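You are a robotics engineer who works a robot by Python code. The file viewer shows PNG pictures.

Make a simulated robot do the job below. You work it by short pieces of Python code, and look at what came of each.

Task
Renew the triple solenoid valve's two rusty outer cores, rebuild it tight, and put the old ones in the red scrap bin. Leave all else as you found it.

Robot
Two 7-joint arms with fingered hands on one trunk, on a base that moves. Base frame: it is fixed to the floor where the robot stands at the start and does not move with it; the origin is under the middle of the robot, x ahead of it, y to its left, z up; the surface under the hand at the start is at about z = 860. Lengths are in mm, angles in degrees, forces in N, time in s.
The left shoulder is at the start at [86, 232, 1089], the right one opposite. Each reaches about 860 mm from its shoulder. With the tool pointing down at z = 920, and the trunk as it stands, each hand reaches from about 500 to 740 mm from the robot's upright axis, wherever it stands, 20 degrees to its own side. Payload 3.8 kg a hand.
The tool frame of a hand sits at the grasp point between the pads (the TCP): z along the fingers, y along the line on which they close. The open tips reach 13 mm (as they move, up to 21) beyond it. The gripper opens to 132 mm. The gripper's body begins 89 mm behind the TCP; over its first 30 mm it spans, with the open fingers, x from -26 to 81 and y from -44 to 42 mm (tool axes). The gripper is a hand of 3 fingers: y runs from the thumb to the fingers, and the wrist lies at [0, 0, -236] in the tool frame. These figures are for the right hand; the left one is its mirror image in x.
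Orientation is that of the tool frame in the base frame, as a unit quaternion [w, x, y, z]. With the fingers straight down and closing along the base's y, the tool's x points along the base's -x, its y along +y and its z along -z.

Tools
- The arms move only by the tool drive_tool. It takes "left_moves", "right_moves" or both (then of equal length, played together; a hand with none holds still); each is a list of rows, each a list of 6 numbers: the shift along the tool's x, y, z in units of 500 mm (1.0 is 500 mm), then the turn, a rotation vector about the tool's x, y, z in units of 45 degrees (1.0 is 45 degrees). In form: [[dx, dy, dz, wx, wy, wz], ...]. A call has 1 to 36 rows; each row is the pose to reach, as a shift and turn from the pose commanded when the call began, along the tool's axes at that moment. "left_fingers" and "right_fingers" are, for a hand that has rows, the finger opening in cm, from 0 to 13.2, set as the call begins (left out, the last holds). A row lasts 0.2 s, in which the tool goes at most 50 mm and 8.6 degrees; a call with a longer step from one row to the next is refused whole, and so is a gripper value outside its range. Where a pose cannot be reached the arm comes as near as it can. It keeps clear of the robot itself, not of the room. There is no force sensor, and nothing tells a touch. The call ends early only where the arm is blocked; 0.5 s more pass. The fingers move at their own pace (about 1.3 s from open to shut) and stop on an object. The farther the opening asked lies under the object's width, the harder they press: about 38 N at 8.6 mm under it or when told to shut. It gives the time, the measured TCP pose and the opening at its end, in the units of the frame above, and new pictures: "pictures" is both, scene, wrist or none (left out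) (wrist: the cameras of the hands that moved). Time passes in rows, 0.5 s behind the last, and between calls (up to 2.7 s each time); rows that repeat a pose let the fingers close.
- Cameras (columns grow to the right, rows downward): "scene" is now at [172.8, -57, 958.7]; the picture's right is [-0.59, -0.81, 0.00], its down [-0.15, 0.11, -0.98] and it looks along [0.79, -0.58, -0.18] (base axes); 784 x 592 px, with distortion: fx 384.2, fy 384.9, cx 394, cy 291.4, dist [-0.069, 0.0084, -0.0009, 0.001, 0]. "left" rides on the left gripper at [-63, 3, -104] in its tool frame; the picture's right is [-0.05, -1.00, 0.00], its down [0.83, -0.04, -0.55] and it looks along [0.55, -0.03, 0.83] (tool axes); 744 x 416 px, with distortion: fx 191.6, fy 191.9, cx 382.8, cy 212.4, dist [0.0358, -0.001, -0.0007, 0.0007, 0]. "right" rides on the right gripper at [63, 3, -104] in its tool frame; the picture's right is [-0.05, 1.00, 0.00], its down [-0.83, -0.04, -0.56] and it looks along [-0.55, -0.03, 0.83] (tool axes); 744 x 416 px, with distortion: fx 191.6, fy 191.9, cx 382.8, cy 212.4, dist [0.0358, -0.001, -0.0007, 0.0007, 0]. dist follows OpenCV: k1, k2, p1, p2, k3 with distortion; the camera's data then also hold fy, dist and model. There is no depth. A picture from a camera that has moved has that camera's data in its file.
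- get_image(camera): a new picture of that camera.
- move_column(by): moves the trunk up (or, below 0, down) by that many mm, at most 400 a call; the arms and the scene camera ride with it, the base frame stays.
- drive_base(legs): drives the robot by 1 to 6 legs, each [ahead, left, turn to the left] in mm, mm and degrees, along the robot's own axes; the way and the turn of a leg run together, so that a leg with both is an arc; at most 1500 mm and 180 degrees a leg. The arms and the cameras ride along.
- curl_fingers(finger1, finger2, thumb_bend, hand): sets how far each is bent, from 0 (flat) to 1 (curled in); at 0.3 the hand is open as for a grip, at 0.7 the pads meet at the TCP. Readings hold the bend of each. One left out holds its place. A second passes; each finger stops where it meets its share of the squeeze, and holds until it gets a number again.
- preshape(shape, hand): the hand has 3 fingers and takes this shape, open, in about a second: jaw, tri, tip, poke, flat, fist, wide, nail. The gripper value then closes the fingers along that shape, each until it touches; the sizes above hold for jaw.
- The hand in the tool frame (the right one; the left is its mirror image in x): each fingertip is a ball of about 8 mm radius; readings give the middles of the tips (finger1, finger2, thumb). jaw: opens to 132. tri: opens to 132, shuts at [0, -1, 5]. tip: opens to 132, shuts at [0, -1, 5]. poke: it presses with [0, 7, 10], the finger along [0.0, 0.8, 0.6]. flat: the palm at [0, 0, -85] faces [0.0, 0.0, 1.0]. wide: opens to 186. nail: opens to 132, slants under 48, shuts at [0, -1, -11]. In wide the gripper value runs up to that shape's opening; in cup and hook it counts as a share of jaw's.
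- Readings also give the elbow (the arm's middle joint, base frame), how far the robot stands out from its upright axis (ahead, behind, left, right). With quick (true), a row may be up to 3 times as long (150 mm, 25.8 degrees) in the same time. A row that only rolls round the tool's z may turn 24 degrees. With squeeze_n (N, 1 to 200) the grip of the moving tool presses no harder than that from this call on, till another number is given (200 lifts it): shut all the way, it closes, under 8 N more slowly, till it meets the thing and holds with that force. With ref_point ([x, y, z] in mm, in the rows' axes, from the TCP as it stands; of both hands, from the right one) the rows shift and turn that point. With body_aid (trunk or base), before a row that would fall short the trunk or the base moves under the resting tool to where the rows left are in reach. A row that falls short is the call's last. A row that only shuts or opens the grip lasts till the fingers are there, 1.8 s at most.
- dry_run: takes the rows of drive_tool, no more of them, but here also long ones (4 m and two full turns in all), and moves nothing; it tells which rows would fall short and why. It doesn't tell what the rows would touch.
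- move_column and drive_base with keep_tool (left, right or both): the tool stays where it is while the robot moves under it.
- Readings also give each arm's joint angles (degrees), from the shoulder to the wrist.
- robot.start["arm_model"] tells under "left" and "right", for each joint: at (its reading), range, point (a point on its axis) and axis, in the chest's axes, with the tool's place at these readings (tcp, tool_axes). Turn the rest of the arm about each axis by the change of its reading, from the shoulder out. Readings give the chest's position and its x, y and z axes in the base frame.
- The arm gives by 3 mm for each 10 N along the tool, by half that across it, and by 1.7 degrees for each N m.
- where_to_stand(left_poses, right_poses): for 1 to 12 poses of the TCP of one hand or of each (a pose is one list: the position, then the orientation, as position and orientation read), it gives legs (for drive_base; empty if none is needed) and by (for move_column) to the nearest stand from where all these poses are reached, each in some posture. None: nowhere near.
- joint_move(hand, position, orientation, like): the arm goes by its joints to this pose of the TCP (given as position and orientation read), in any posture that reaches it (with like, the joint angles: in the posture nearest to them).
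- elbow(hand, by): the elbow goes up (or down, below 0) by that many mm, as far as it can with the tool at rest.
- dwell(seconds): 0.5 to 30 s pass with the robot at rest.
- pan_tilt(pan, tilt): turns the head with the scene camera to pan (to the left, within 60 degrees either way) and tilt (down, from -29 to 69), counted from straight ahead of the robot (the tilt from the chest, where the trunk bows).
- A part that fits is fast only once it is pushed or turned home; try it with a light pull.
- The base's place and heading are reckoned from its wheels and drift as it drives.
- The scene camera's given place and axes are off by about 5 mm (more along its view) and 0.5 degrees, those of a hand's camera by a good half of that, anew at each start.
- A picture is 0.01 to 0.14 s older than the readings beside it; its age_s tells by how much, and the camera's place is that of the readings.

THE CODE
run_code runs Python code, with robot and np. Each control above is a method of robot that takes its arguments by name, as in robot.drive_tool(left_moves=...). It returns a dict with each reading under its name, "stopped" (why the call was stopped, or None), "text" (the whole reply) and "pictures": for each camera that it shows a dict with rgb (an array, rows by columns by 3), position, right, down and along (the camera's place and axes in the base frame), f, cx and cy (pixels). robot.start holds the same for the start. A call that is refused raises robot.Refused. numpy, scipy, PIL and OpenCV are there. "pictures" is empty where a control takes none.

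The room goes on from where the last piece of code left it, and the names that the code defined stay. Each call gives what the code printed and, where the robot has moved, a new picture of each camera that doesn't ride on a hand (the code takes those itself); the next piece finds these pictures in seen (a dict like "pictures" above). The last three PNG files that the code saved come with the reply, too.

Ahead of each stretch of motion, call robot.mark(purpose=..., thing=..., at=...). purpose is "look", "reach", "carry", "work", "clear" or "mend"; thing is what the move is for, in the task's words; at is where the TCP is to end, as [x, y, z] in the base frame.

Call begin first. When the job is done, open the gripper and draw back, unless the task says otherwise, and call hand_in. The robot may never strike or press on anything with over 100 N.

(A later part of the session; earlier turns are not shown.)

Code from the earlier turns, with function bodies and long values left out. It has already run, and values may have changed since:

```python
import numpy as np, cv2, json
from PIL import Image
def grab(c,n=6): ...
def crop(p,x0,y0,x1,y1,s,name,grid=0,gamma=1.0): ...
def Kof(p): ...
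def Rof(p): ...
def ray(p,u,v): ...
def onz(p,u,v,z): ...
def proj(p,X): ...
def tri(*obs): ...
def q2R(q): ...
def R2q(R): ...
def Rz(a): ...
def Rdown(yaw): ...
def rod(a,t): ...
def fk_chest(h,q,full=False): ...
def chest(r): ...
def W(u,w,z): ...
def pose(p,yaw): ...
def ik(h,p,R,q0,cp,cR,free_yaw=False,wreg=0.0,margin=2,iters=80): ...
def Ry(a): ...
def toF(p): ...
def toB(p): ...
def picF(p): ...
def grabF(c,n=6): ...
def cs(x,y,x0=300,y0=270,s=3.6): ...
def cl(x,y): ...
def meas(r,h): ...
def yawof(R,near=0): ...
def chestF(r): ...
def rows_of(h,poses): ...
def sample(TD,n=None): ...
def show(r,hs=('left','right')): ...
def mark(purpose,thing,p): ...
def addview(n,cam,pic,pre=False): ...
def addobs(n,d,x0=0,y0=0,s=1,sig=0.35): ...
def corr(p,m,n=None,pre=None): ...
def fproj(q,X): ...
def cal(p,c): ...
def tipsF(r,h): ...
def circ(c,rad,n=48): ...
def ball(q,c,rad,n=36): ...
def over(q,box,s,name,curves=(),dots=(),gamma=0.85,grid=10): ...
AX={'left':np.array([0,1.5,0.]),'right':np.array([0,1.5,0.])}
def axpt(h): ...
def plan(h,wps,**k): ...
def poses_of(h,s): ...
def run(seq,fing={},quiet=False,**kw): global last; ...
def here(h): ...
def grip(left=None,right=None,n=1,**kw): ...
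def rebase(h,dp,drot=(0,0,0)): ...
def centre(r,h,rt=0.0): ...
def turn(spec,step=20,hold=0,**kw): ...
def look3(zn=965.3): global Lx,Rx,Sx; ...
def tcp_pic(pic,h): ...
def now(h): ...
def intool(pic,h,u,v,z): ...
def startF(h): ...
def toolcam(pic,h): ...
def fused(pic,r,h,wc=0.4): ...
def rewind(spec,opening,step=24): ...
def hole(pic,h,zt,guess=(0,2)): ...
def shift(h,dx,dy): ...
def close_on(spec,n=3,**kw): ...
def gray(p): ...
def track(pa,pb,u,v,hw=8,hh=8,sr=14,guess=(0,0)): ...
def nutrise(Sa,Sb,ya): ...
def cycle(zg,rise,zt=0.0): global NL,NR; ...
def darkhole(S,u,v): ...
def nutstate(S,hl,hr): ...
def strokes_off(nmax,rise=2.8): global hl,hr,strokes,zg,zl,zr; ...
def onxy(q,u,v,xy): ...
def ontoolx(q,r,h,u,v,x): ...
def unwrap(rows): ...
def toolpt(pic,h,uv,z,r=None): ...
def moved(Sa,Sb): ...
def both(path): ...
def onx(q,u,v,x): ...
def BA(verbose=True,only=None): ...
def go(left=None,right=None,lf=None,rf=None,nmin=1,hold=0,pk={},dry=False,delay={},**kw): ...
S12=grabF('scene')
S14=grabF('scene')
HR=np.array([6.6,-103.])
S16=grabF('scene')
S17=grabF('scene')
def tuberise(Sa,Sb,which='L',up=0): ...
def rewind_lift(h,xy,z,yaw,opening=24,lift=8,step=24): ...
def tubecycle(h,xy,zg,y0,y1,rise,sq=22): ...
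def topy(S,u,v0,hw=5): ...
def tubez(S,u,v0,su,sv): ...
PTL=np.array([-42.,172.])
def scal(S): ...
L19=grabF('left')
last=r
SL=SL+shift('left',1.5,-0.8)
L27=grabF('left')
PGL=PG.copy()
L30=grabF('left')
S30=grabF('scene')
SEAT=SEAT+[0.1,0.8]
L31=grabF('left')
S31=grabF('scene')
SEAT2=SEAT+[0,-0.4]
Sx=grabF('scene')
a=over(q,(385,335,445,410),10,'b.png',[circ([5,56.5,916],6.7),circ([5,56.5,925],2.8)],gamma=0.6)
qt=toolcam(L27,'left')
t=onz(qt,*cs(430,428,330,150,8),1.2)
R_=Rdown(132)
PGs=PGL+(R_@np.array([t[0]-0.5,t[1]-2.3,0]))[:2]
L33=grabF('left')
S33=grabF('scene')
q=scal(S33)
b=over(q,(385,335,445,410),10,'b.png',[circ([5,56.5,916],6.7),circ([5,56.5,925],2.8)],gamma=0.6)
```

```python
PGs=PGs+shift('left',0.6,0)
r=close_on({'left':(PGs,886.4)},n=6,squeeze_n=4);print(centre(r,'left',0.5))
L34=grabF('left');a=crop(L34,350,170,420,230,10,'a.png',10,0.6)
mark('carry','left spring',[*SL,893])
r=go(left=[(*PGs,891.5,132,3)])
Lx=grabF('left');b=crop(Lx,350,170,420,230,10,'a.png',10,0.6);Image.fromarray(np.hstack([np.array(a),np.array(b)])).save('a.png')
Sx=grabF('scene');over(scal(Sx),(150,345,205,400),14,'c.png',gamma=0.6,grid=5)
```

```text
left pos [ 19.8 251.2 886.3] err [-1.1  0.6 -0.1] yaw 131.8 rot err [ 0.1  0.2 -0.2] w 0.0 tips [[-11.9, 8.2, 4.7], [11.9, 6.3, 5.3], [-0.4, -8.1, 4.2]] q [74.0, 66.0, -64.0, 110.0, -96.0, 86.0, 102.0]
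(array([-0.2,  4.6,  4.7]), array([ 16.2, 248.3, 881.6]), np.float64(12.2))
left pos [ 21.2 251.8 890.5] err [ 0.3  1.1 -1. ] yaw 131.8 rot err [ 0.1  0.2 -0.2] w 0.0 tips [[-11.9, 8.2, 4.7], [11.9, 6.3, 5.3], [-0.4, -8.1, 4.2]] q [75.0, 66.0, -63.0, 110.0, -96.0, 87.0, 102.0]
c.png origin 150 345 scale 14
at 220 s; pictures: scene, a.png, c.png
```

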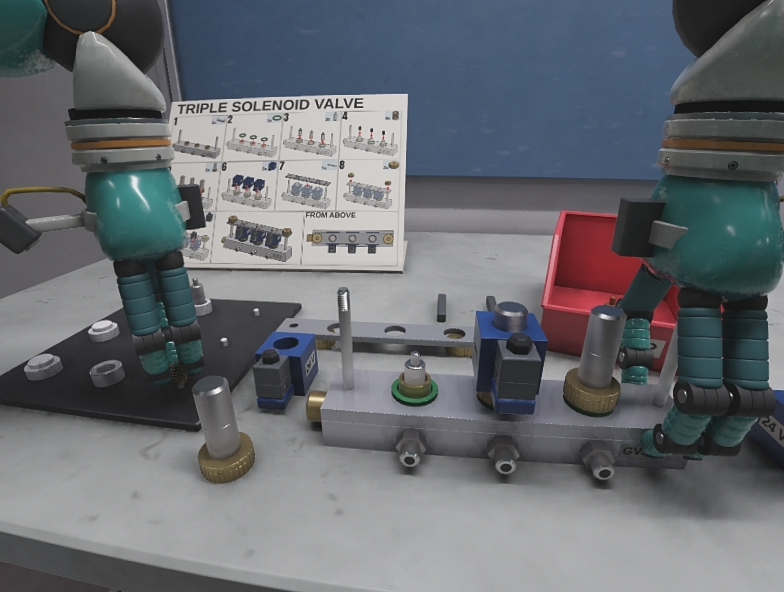

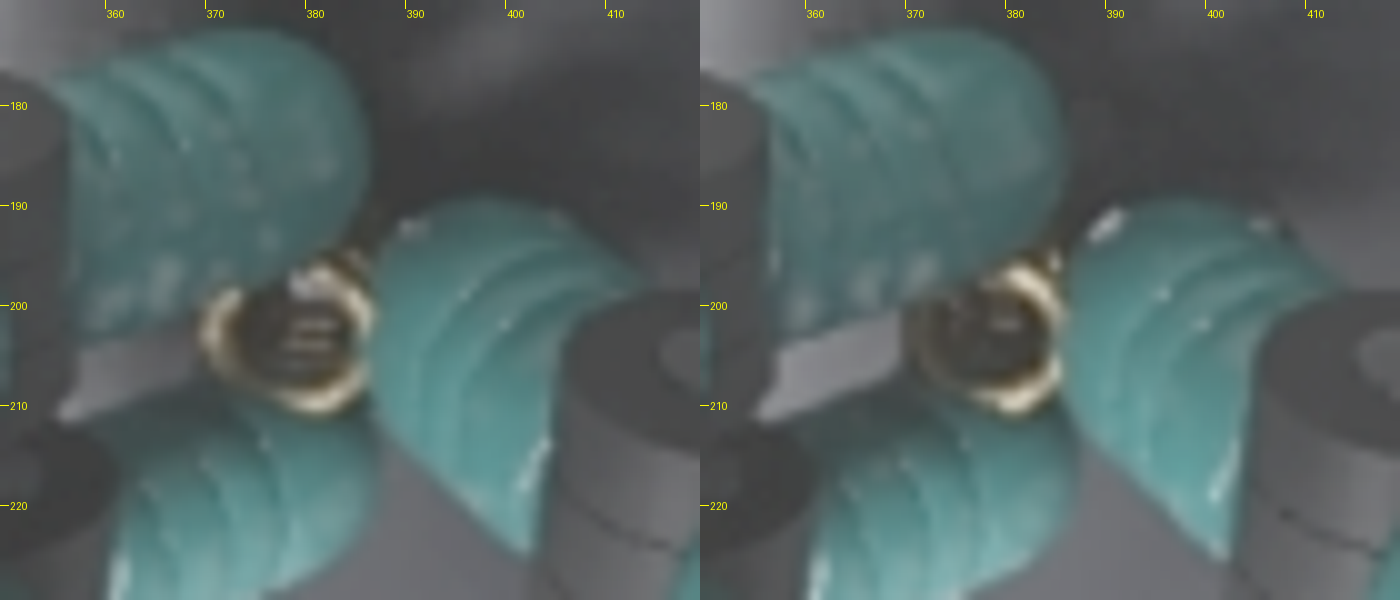

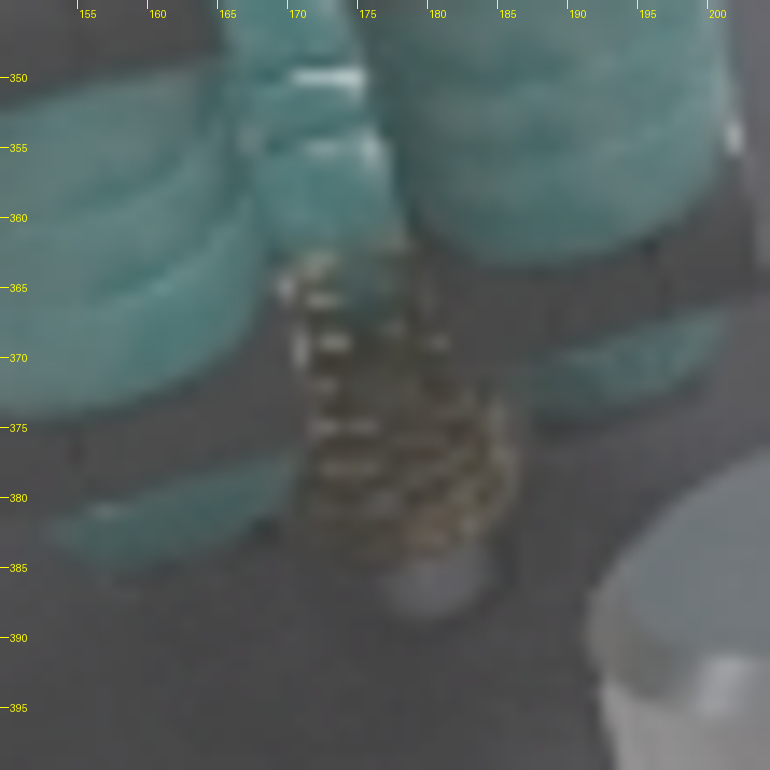

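```python
AX['left']=np.array([0,4.4,0]);a=here('left');SL=np.array([6.3,55.7])
mark('carry','left spring',[*SL,946])
r=go(left=[(a[0],a[1],905,132,6),(a[0],a[1],998,132,22),(*SL,1002,90,30),(*SL,960,90,18),(*SL,946.5,90,6)],pk=dict(acc=8))
L35=grabF('left');S35=grabF('scene');r35=last;q=scal(S35)
qt=toolcam(L35,'left');p,R=fused(L35,r35,'left')['tcp']
crop(L35,345,145,425,225,11,'a.png',10,0.6);over(q,(385,305,445,390),11,'b.png',gamma=0.6)
```

```text
left pos [ 10.8  55.2 946. ] err [ 0.1 -0.5 -0.5] yaw 90.1 rot err [0.2 0.  0.1] w 0.0 tips [[-11.9, 8.2, 4.7], [11.9, 6.3, 5.3], [-0.4, -8.1, 4.2]] q [90.0, 38.0, -65.0, 100.0, -94.0, 96.0, 81.0]
b.png origin 385 305 scale 11
at 224 s; pictures: scene, a.png, b.png
```

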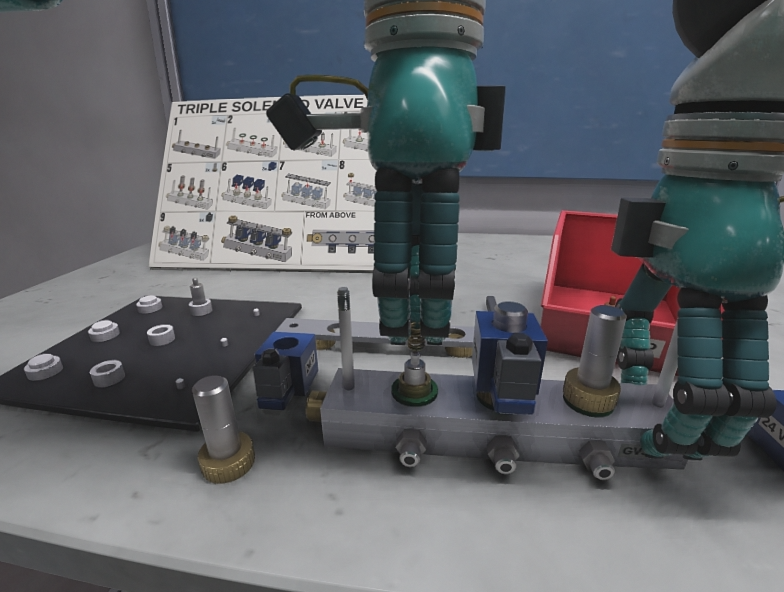

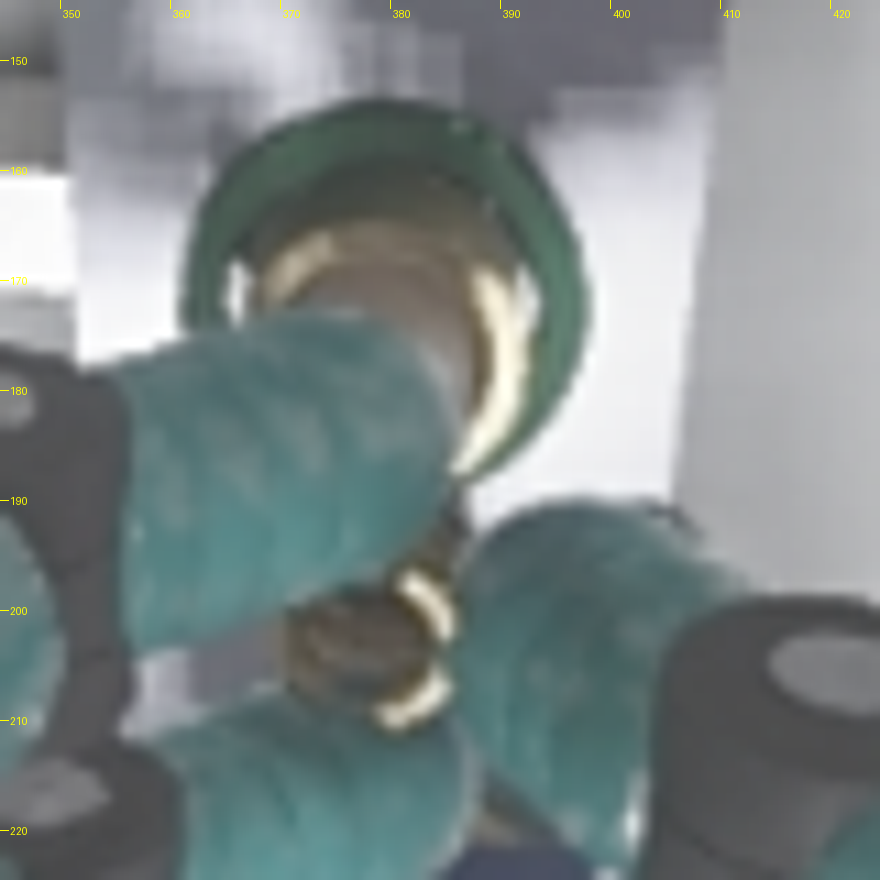

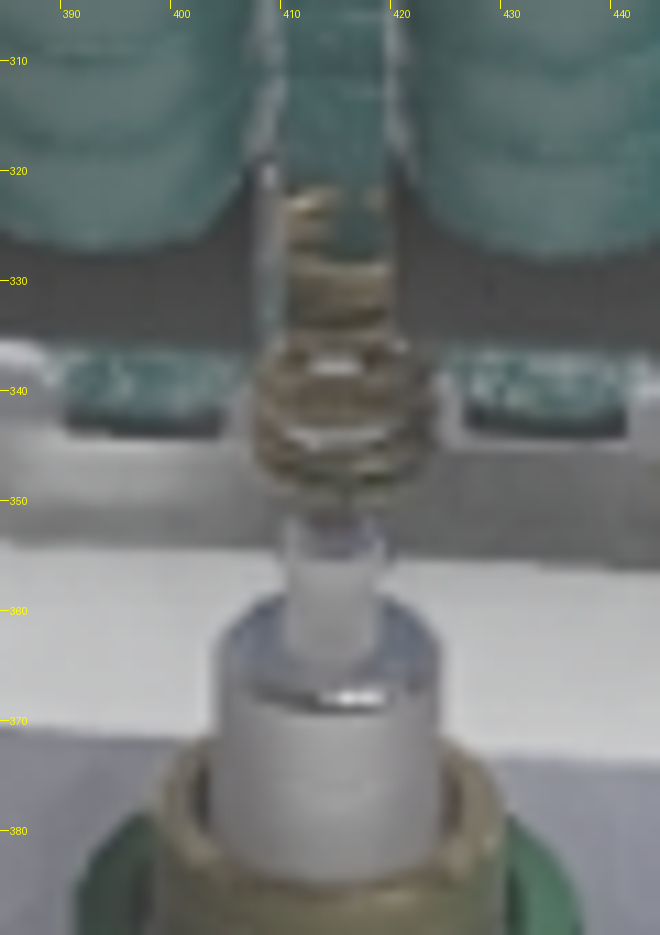

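```python
SL=SL+[0,0.4]
r=go(left=[(*SL,944.5,90,2),(*SL,932.4,90,2.5)],pk=dict(blend=1))
Sx=grabF('scene');a=over(scal(Sx),(385,325,445,400),10,'b.png',[circ([5,56.5,916.5],5.6),circ([5,56.5,932],5.6)],gamma=0.6)
Lx=grabF('left');crop(Lx,345,145,425,225,9,'a.png',10,0.6)
```

```text
left pos [  9.2  56.7 933.4] err [-1.5  0.6  1. ] yaw 90.1 rot err [ 0.2 -0.1  0.1] w 0.0 tips [[-11.9, 8.2, 4.7], [11.9, 6.3, 5.3], [-0.4, -8.1, 4.2]] q [89.0, 38.0, -66.0, 100.0, -95.0, 94.0, 81.0]
b.png origin 385 325 scale 10
at 225 s; pictures: scene, b.png, a.png
```

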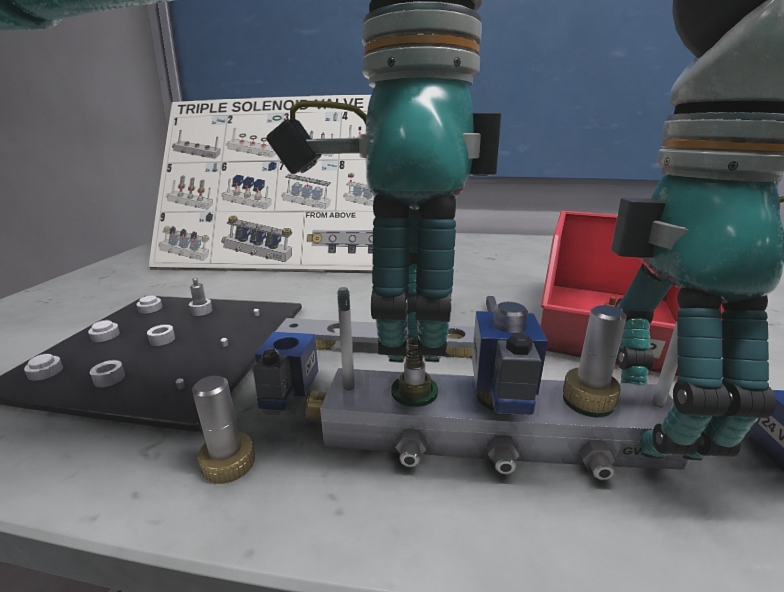

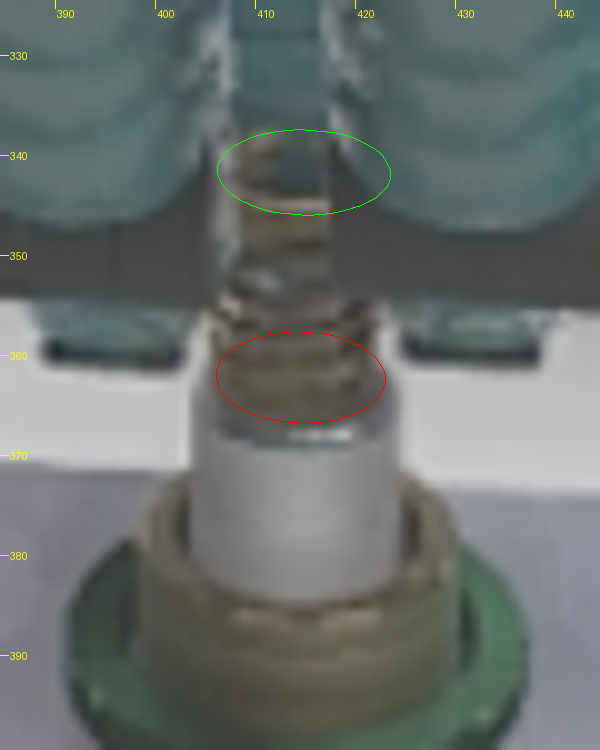

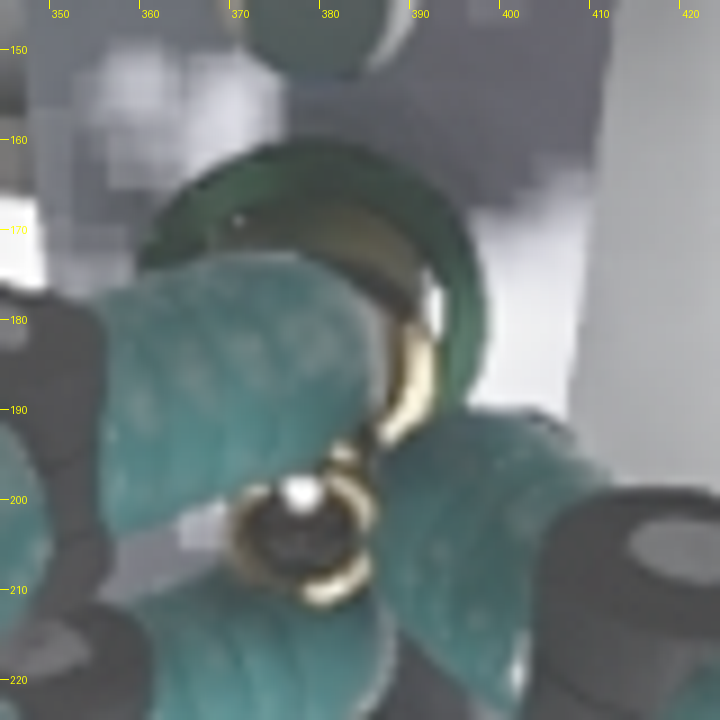

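```python
mark('clear','left spring',[*SL,933])
r=grip(left=28,quiet=True)
qt=toolcam(L19,'left');t=onz(qt,*cs(416,458,310,130,6),-5.2);print('tube top in tool at release',t, 'nut',onz(qt,*cs(426,268,310,130,6),44.5))
AX['left']=np.array([0,2.9,0]);b=here('left')
PTLs=PTL+(Rdown(100)@np.array([t[0],t[1]-2.9,0]))[:2];print(PTLs)
mark('reach','left tube',[*PTLs,921])
r=go(left=[(b[0],b[1],950,90,9),(b[0],b[1],998,90,22),(*PTLs,995,100,30),(*PTLs,945,100,22),(*PTLs,921,100,8)],pk=dict(acc=10))
L36=grabF('left');S36=grabF('scene');r36=last
crop(L36,335,140,435,235,9,'a.png',10,0.7);over(scal(S36),(385,325,445,410),10,'b.png',[circ([5,56.5,916.5],5.6),circ([5,56.5,932],5.6)],gamma=0.6)
```

```text
tube top in tool at release [-2.   3.9 -5.2] nut [-1.6  3.3 44.5]
[-43.3 173.8]
left pos [-41.9 176.8 920. ] err [-1.5  2.5 -1. ] yaw 99.8 rot err [ 0.1  0.5 -0.2] w 29.1 tips [[-12.0, 22.2, 5.1], [12.8, 22.3, 5.7], [0.1, -22.5, 4.1]] q [79.0, 59.0, -63.0, 122.0, -94.0, 92.0, 89.0]
b.png origin 385 325 scale 10
at 230 s; pictures: scene, a.png, b.png
```

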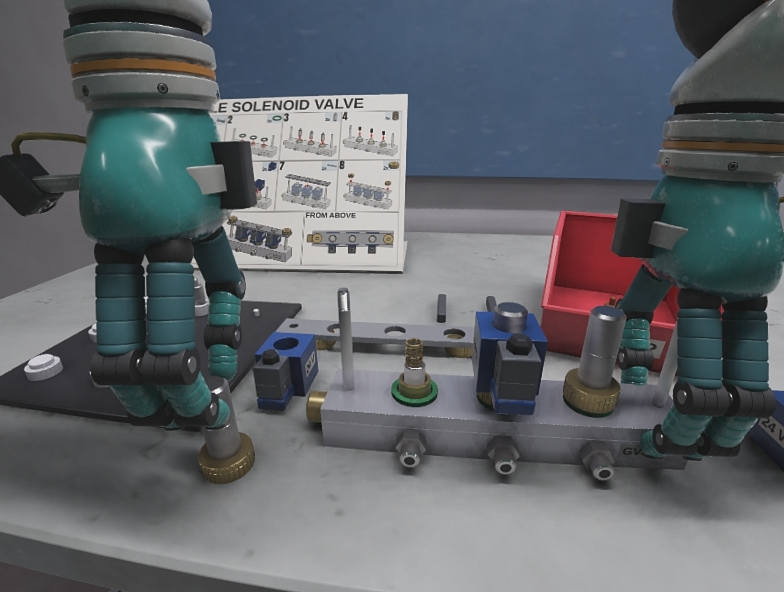

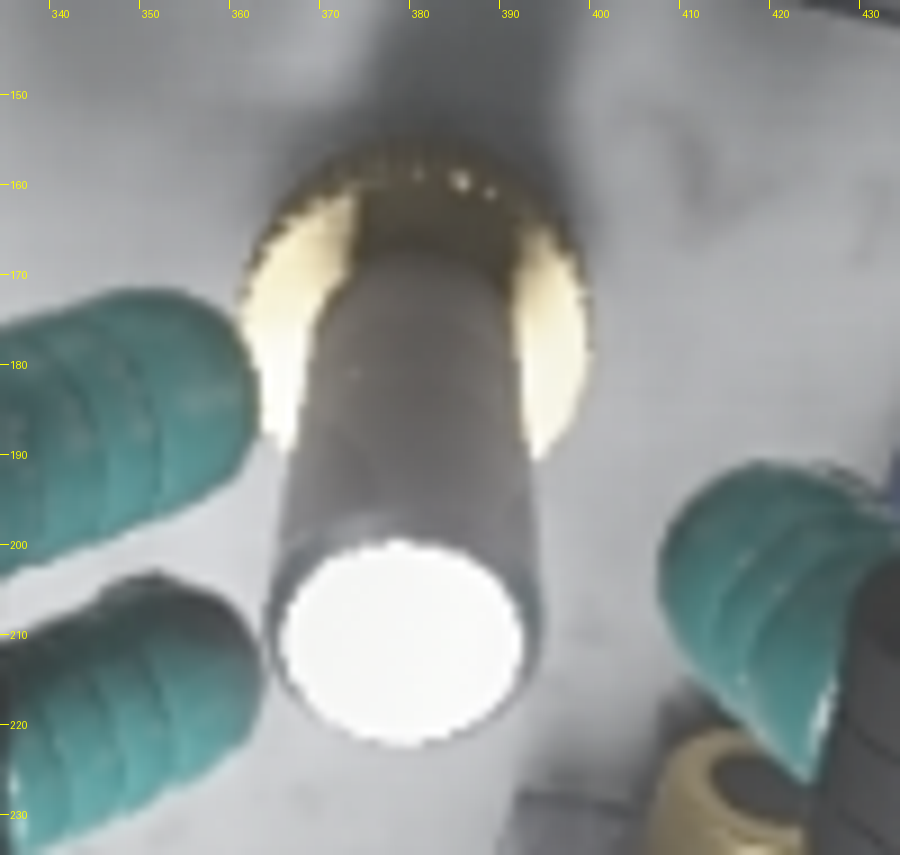

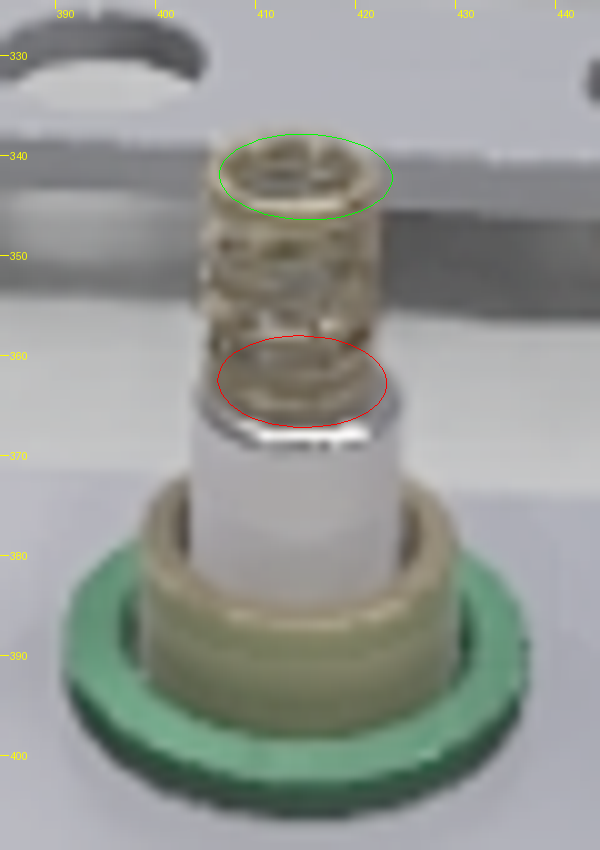

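```python
qt=toolcam(L36,'left');t=onz(qt,*cs(402,643,335,140,9),-5.2);print(t)
PTLs=PTLs+shift('left',1.3,0.4)
r=close_on({'left':(PTLs,921.0)},n=5,squeeze_n=12);print(centre(r,'left',0.5))
L37=grabF('left');a0=crop(L37,335,140,435,235,8,'a.png',10,0.7)
TL=np.array([6.0,55.7])
mark('carry','left tube',[*TL,998])
r=go(left=[(*PTLs,940,100,10),(*PTLs,1040,100,26),(*TL,1040,90,26),(*TL,1010,90,15),(*TL,998,90,6)],pk=dict(acc=8,blend=18))
L38=grabF('left');S38=grabF('scene');r38=last
b0=crop(L38,335,140,435,235,8,'a.png',10,0.7);Image.fromarray(np.hstack([np.array(a0),np.array(b0)])).save('a.png')
q=scal(S38);over(q,(370,220,460,410),5.5,'b.png',[circ([5,56.5,939],15.7),circ([5,56.5,953],15.7),circ([5,56.5,1003],7.5)],gamma=0.6)
```

```text
[ 1.7  3.5 -5.2]
left pos [-40.5 173.7 920.5] err [ 0.1  0.8 -0.5] yaw 99.8 rot err [ 0.1  0.5 -0.2] w 12.4 tips [[-12.0, 12.9, 4.6], [12.3, 15.3, 5.2], [-0.3, -12.6, 3.0]] q [79.0, 59.0, -63.0, 122.0, -94.0, 92.0, 89.0]
(array([1.2, 3.8, 4.3]), array([-44.1, 171.9, 916.3]), np.float64(16.0))
left pos [  6.7  57.2 996.9] err [-2.2  1.5 -1.1] yaw 90.1 rot err [0.4 0.3 0.1] w 10.6 tips [[-12.6, 11.6, 5.1], [12.3, 15.3, 5.2], [0.2, -12.0, 3.4]] q [97.0, 40.0, -66.0, 100.0, -86.0, 96.0, 81.0]
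b.png origin 370 220 scale 5.5
at 234 s; pictures: scene, a.png, b.png
```

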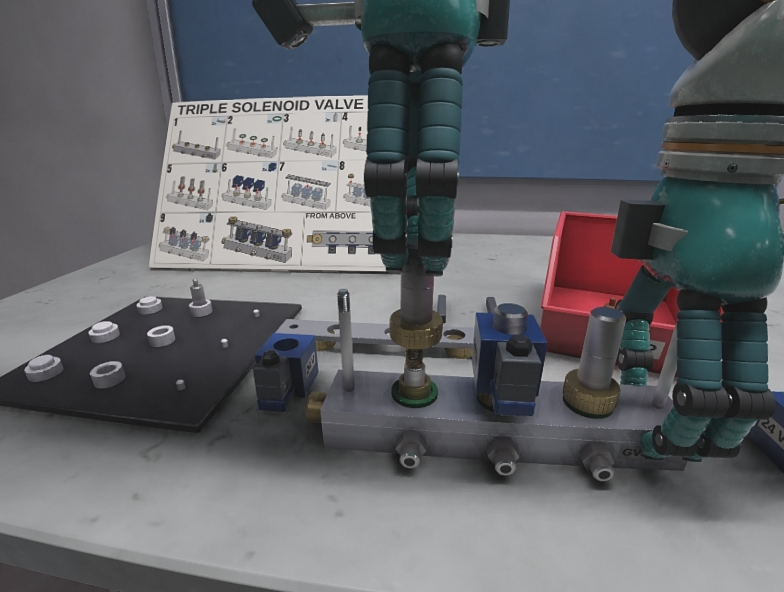

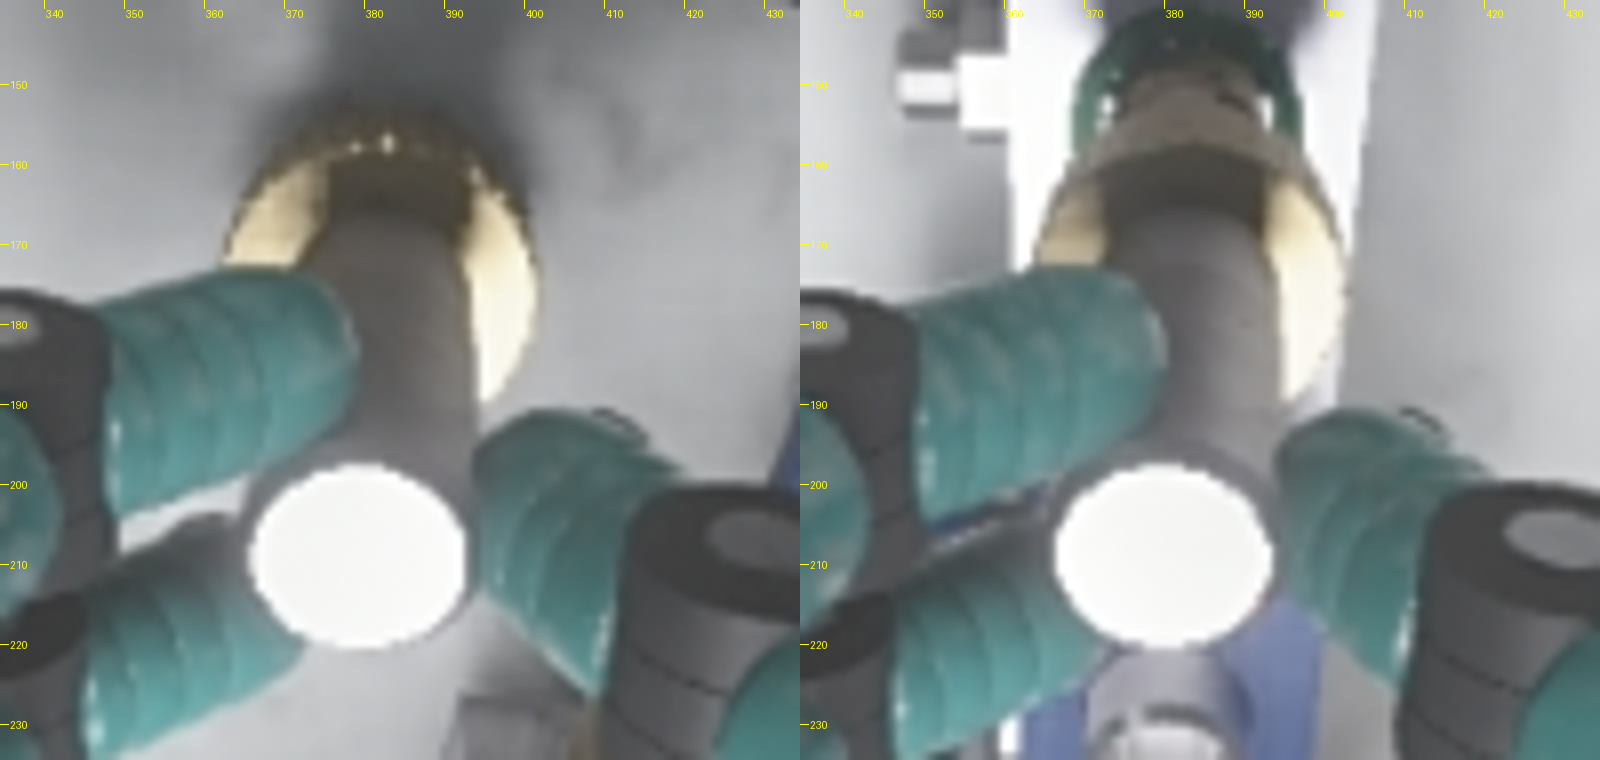

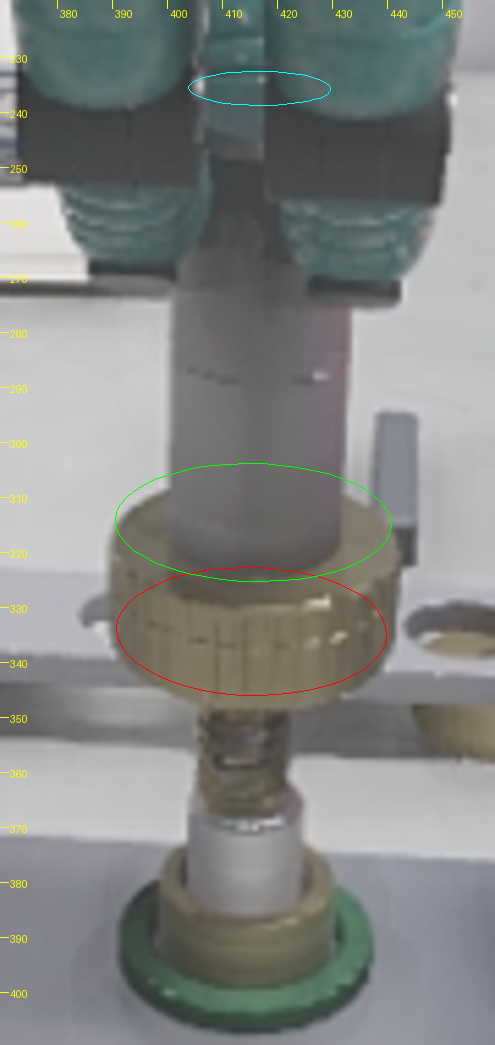

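```python
qt=toolcam(L38,'left')
print('top',onz(qt,*cs(364,556,335,140,8),-5.2),'nut',onz(qt,*cs(389.5,300,335,140,8),45),'boss',onz(qt,*cs(388,135,335,140,8),96))
mark('carry','left tube',[*TL,959])
r=go(left=[(TL[0]+0.2,TL[1],974,90,4),(TL[0]+1.4,TL[1]-0.2,963,90,3),(TL[0]+1.6,TL[1]-0.2,959.0,90,1.5)],pk=dict(blend=3))
L39=grabF('left');S39=grabF('scene');r39=last
crop(L39,335,140,435,235,8,'a.png',10,0.7)
q=scal(S39);over(q,(370,270,460,415),7,'b.png',[circ([5,56.5,900.5],16.2),circ([5,56.5,914.5],16.2),circ([5,56.5,964.4],7.5)],gamma=0.6)
```

```text
top [ 0.2  3.1 -5.2] nut [ 1.   0.9 45. ] boss [ 0.1  1.  96. ]
left pos [  8.8  57.2 960.5] err [-1.7  1.7  1.5] yaw 90.1 rot err [0.2 0.3 0.1] w 10.7 tips [[-12.6, 11.6, 5.1], [12.3, 15.3, 5.2], [0.2, -12.0, 3.4]] q [94.0, 39.0, -68.0, 100.0, -90.0, 94.0, 81.0]
b.png origin 370 270 scale 7
at 237 s; pictures: scene, a.png, b.png
```

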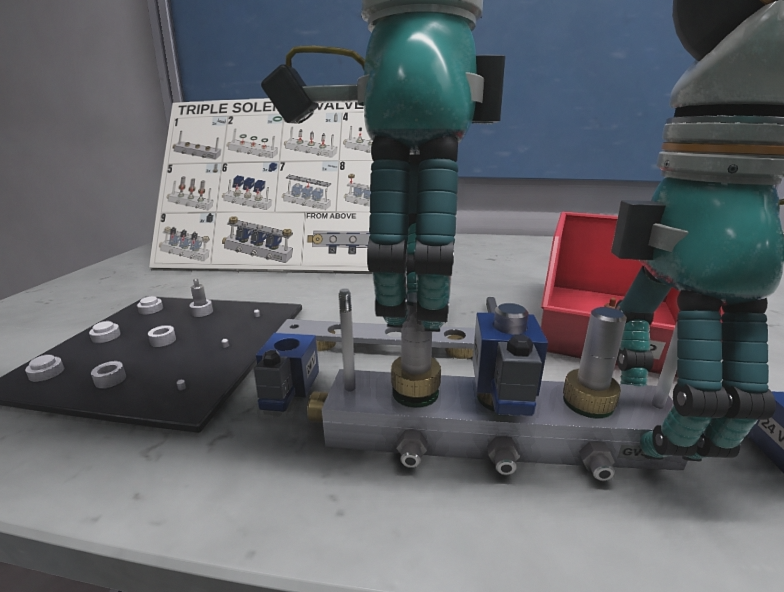

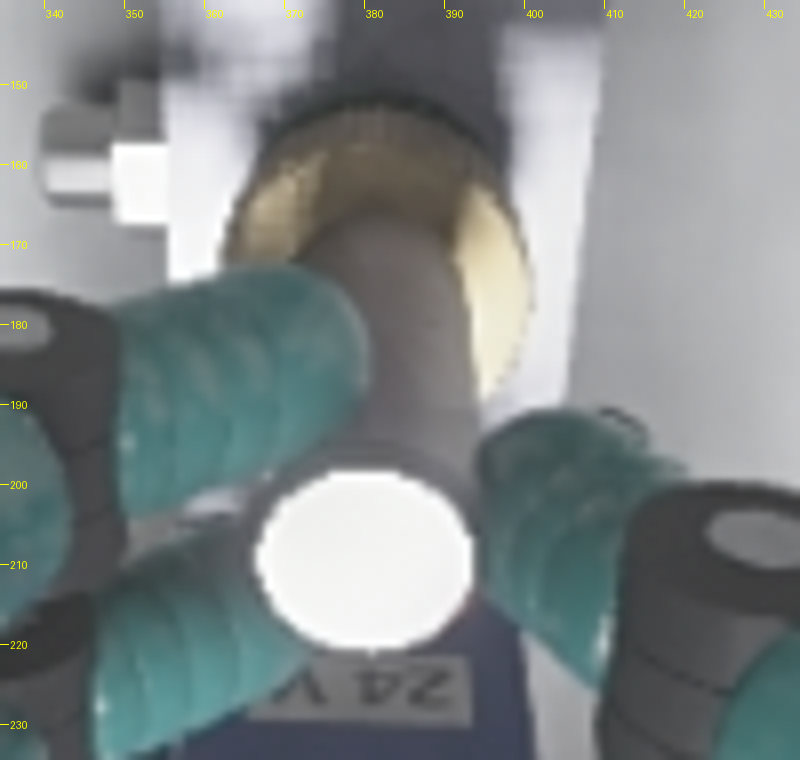

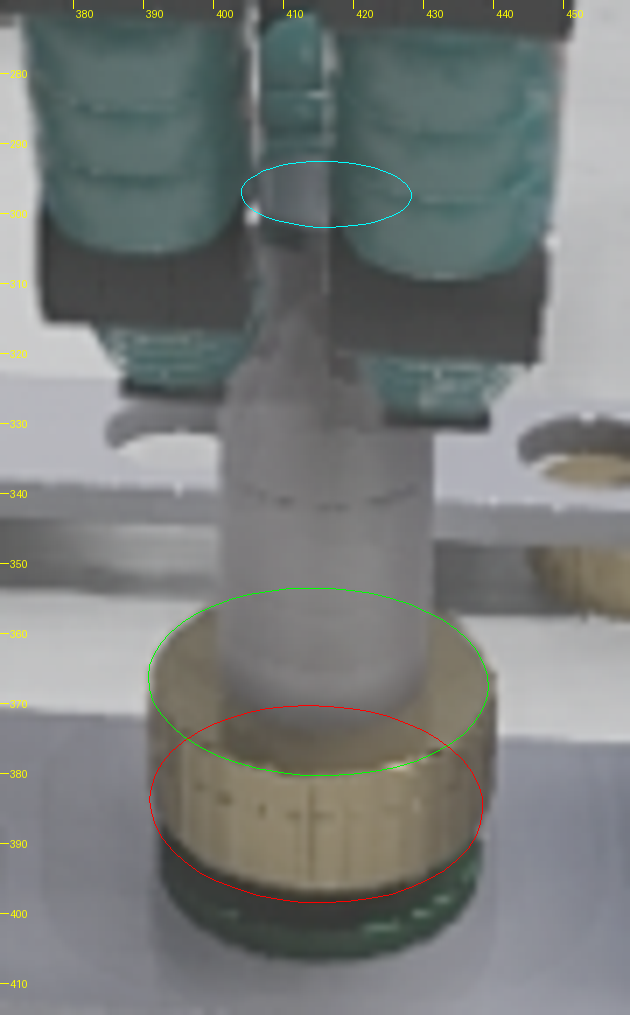

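```python
def gap(S,u,v0,v1,hw=4,slope=0.05):
    """rows of the nut's lower edge and the O-ring's lower edge"""
    a=S['rgb'].astype(np.float32);g=a[v0:v1,u-hw:u+hw+1].mean(1);R_=g[:,0]
    k=int(np.argmin(R_));lo=R_[k]
    hi1=np.median(R_[max(0,k-14):max(1,k-7)]);hi2=R_[min(len(R_)-1,k+9):min(len(R_),k+13)].mean() if k+9<len(R_) else R_[-1]
    i=k
    while i>0 and R_[i]<(lo+hi1)/2:i-=1
    e1=i+(R_[i]-(lo+hi1)/2)/(R_[i]-R_[i+1]+1e-6)
    B_=g[:,2];j=len(B_)-1;hb=B_[-3:].mean();lb=B_[k:].min()
    while j>0 and B_[j]>(lb+hb)/2:j-=1
    e2=j+((lb+hb)/2-B_[j])/(B_[j+1]-B_[j]+1e-6)
    return round(v0+e1,2),round(v0+e2,2),round(e2-e1,2)
for nm,S in (('S12',S12),('S14',S14),('S16',S16),('S17',S17),('S39',S39)): print(nm,gap(S,415,385,413),gap(S,592,395,423))
AX['left']=np.array([0.3,3.2,0]);TL=np.array([6.8,55.5])
mark('work','left tube',[*TL,957])
r=turn({'left':(TL,957.9,-152)},step=14,quick=True,squeeze_n=22);print(centre(r,'left',0.5))
Sx=grabF('scene');print(gap(Sx,415,385,413));crop(Sx,340,270,480,420,5.5,'b.png',10,0.8)
```

```text
S12 (np.float32(403.28), np.float32(407.74), np.float32(4.46)) (np.float32(413.49), np.float32(418.61), np.float32(5.12))
S14 (np.float32(401.67), np.float32(406.26), np.float32(4.59)) (np.float32(411.51), np.float32(416.58), np.float32(5.07))
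S16 (np.float32(402.38), np.float32(406.92), np.float32(4.54)) (np.float32(412.29), np.float32(417.28), np.float32(4.98))
S17 (np.float32(402.37), np.float32(406.95), np.float32(4.59)) (np.float32(412.31), np.float32(417.27), np.float32(4.96))
S39 (np.float32(396.68), np.float32(407.14), np.float32(10.46)) (np.float32(412.6), np.float32(417.59), np.float32(4.99))
left pos [  2.8  58.7 959.1] err [-2.3  0.5  1.2] yaw -152.4 rot err [ 0.1  0.2 -0.4] w 11.7 tips [[-11.7, 11.3, 4.0], [12.2, 14.1, 3.8], [-0.4, -12.6, 2.8]] q [94.0, 40.0, -68.0, 102.0, -90.0, 94.0, -161.0]
(array([1.4, 3.2, 3.5]), array([  5.5,  56.5, 955.6]), np.float64(15.4))
(np.float32(397.59), np.float32(406.98), np.float32(9.4))
at 242 s; pictures: scene, b.png
```

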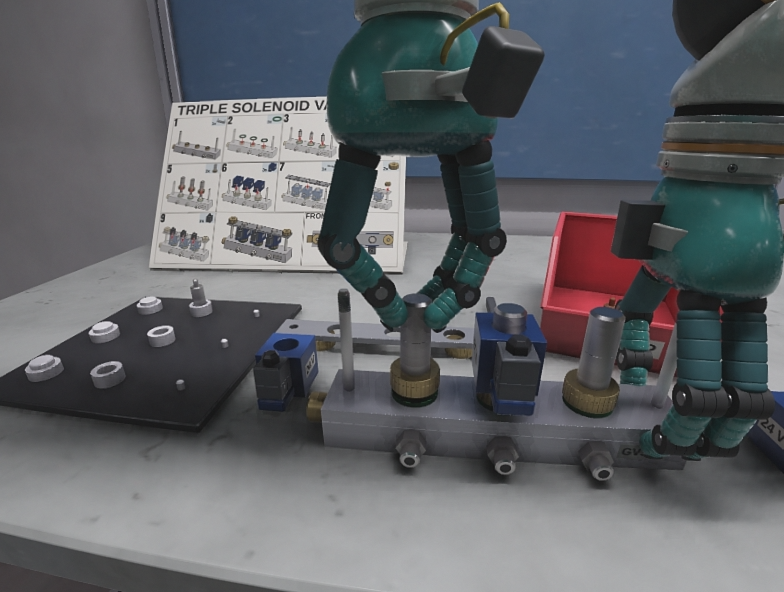

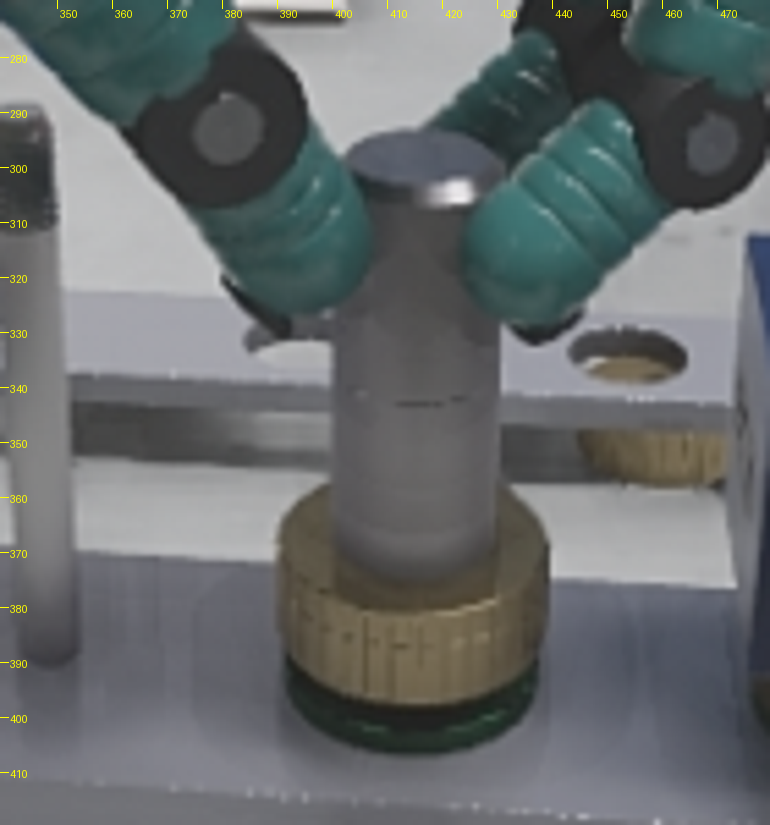

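```python
AX['left']=np.array([0,3.1,0]);TL=np.array([6.3,55.7])
def gapf(*a,**k): return [float(v) for v in gap(*a,**k)]
for i in range(3):
    tubecycle('left',TL,960.3-0.3*i,176,-152,-1.2)
    Sx=grabF('scene',5);g=gapf(Sx,415,385,413);print('gap',g)
    if g[2]<5.2: break
crop(Sx,340,270,480,420,5.5,'b.png',10,0.8)
```

```text
left pos [  3.2  59.6 957.7] err [-1.6  1.2 -1.4] yaw -152.3 rot err [ 0.2  0.1 -0.3] w 12.3 tips [[-11.5, 11.7, 4.2], [13.3, 14.2, 4.9], [-0.3, -13.1, 2.8]] q [94.0, 40.0, -69.0, 102.0, -90.0, 93.0, -160.0]
(array([1.9, 3.1, 4. ]), array([  5.4,  55.3, 954.7]), np.float64(15.9)) (array([1.9, 3.1, 4. ]), array([  6.4,  57.7, 953.7]), np.float64(15.9))
gap [398.9700012207031, 406.8900146484375, 7.909999847412109]
left pos [  3.9  58.6 958.8] err [-1.   0.2 -0. ] yaw -152.2 rot err [ 0.2 -0.1 -0.2] w 9.3 tips [[-11.5, 11.9, 5.2], [12.7, 13.3, 4.6], [-0.5, -13.6, 3.5]] q [95.0, 40.0, -69.0, 102.0, -90.0, 92.0, -160.0]
(array([1.2, 2.6, 4.4]), array([  6.2,  57. , 955.4]), np.float64(15.7)) (array([1.2, 2.6, 4.4]), array([  6.1,  56.9, 954.4]), np.float64(15.7))
gap [399.57000732421875, 406.29998779296875, 6.730000019073486]
left pos [  3.6  60.  956.8] err [-1.2  1.6 -1.7] yaw -152.3 rot err [-0.1 -0.2 -0.3] w 9.8 tips [[-11.9, 11.8, 5.5], [11.8, 13.5, 5.3], [-0.5, -13.6, 4.7]] q [95.0, 41.0, -70.0, 102.0, -89.0, 91.0, -160.0]
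(array([0.7, 2.5, 5. ]), array([  4.8,  56.4, 953.9]), np.float64(15.6)) (array([0.7, 2.5, 5.2]), array([  5.4,  58.1, 951.6]), np.float64(15.6))
gap [402.3500061035156, 407.6400146484375, 5.289999961853027]
at 271 s; pictures: scene, b.png
```

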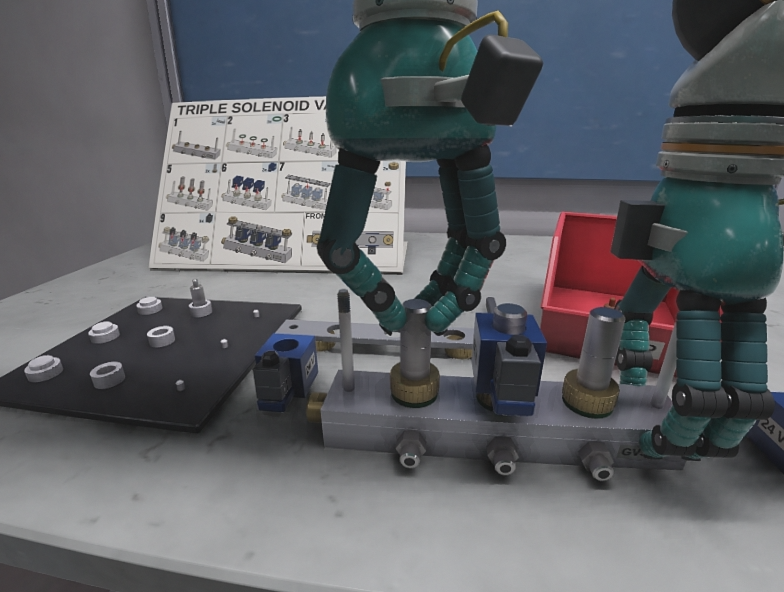

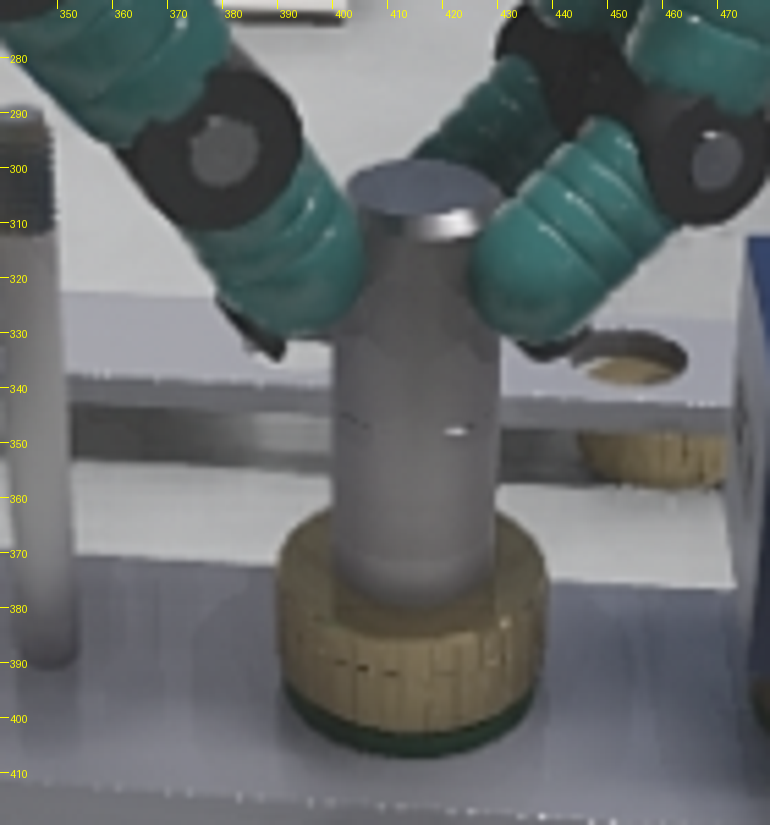

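```python
rewind_lift('left',TL,959.4,176)
r=close_on({'left':(TL,959.4)},n=4,squeeze_n=38,quiet=True);print(centre(r,'left',0.5))
r=turn({'left':(TL,958.8,-44)},step=16,quick=True);print(centre(r,'left',0.5))
Sa=grabF('scene');print(gapf(Sa,415,385,413));La=grabF('left')
r=turn({'left':(TL,958.7,-84)},step=6);print(centre(r,'left',0.5))
Sx=grabF('scene');print(gapf(Sx,415,385,413));Lx=grabF('left')
def pair(A,B,box,s,name,gamma=0.7):
    a=crop(A,*box,s,name,10,gamma);b=crop(B,*box,s,name,10,gamma);Image.fromarray(np.hstack([np.array(a),np.array(b)])).save(name)
pair(Sa,Sx,(385,335,445,412),12,'b.png');pair(La,Lx,(345,140,420,230),10,'a.png')
```

```text
(array([1.2, 2.6, 4.4]), array([  5.1,  56.9, 953.7]), np.float64(15.5))
left pos [  4.8  53.8 956.7] err [ 0.6  0.3 -2.1] yaw -44.1 rot err [ 0.3  0.2 -0.1] w 10.4 tips [[-12.0, 10.1, 4.2], [12.1, 13.6, 5.3], [-0.3, -11.9, 2.8]] q [97.0, 40.0, -72.0, 101.0, -88.0, 90.0, -52.0]
(array([1.3, 3.4, 4.1]), array([  6.2,  57.1, 952.6]), np.float64(14.9))
[401.70001220703125, 406.3800048828125, 4.690000057220459]
left pos [  3.3  55.6 956.9] err [ 0.1  0.3 -1.8] yaw -83.6 rot err [0.1 0.2 0.4] w 10.5 tips [[-11.9, 11.5, 4.1], [11.9, 13.1, 4.5], [-0.3, -11.9, 2.8]] q [96.0, 40.0, -72.0, 102.0, -88.0, 90.0, -92.0]
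(array([0.6, 3.4, 3.8]), array([  6.7,  56.6, 953.1]), np.float64(14.9))
[401.2200012207031, 405.75, 4.53000020980835]
at 283 s; pictures: scene, b.png, a.png
```

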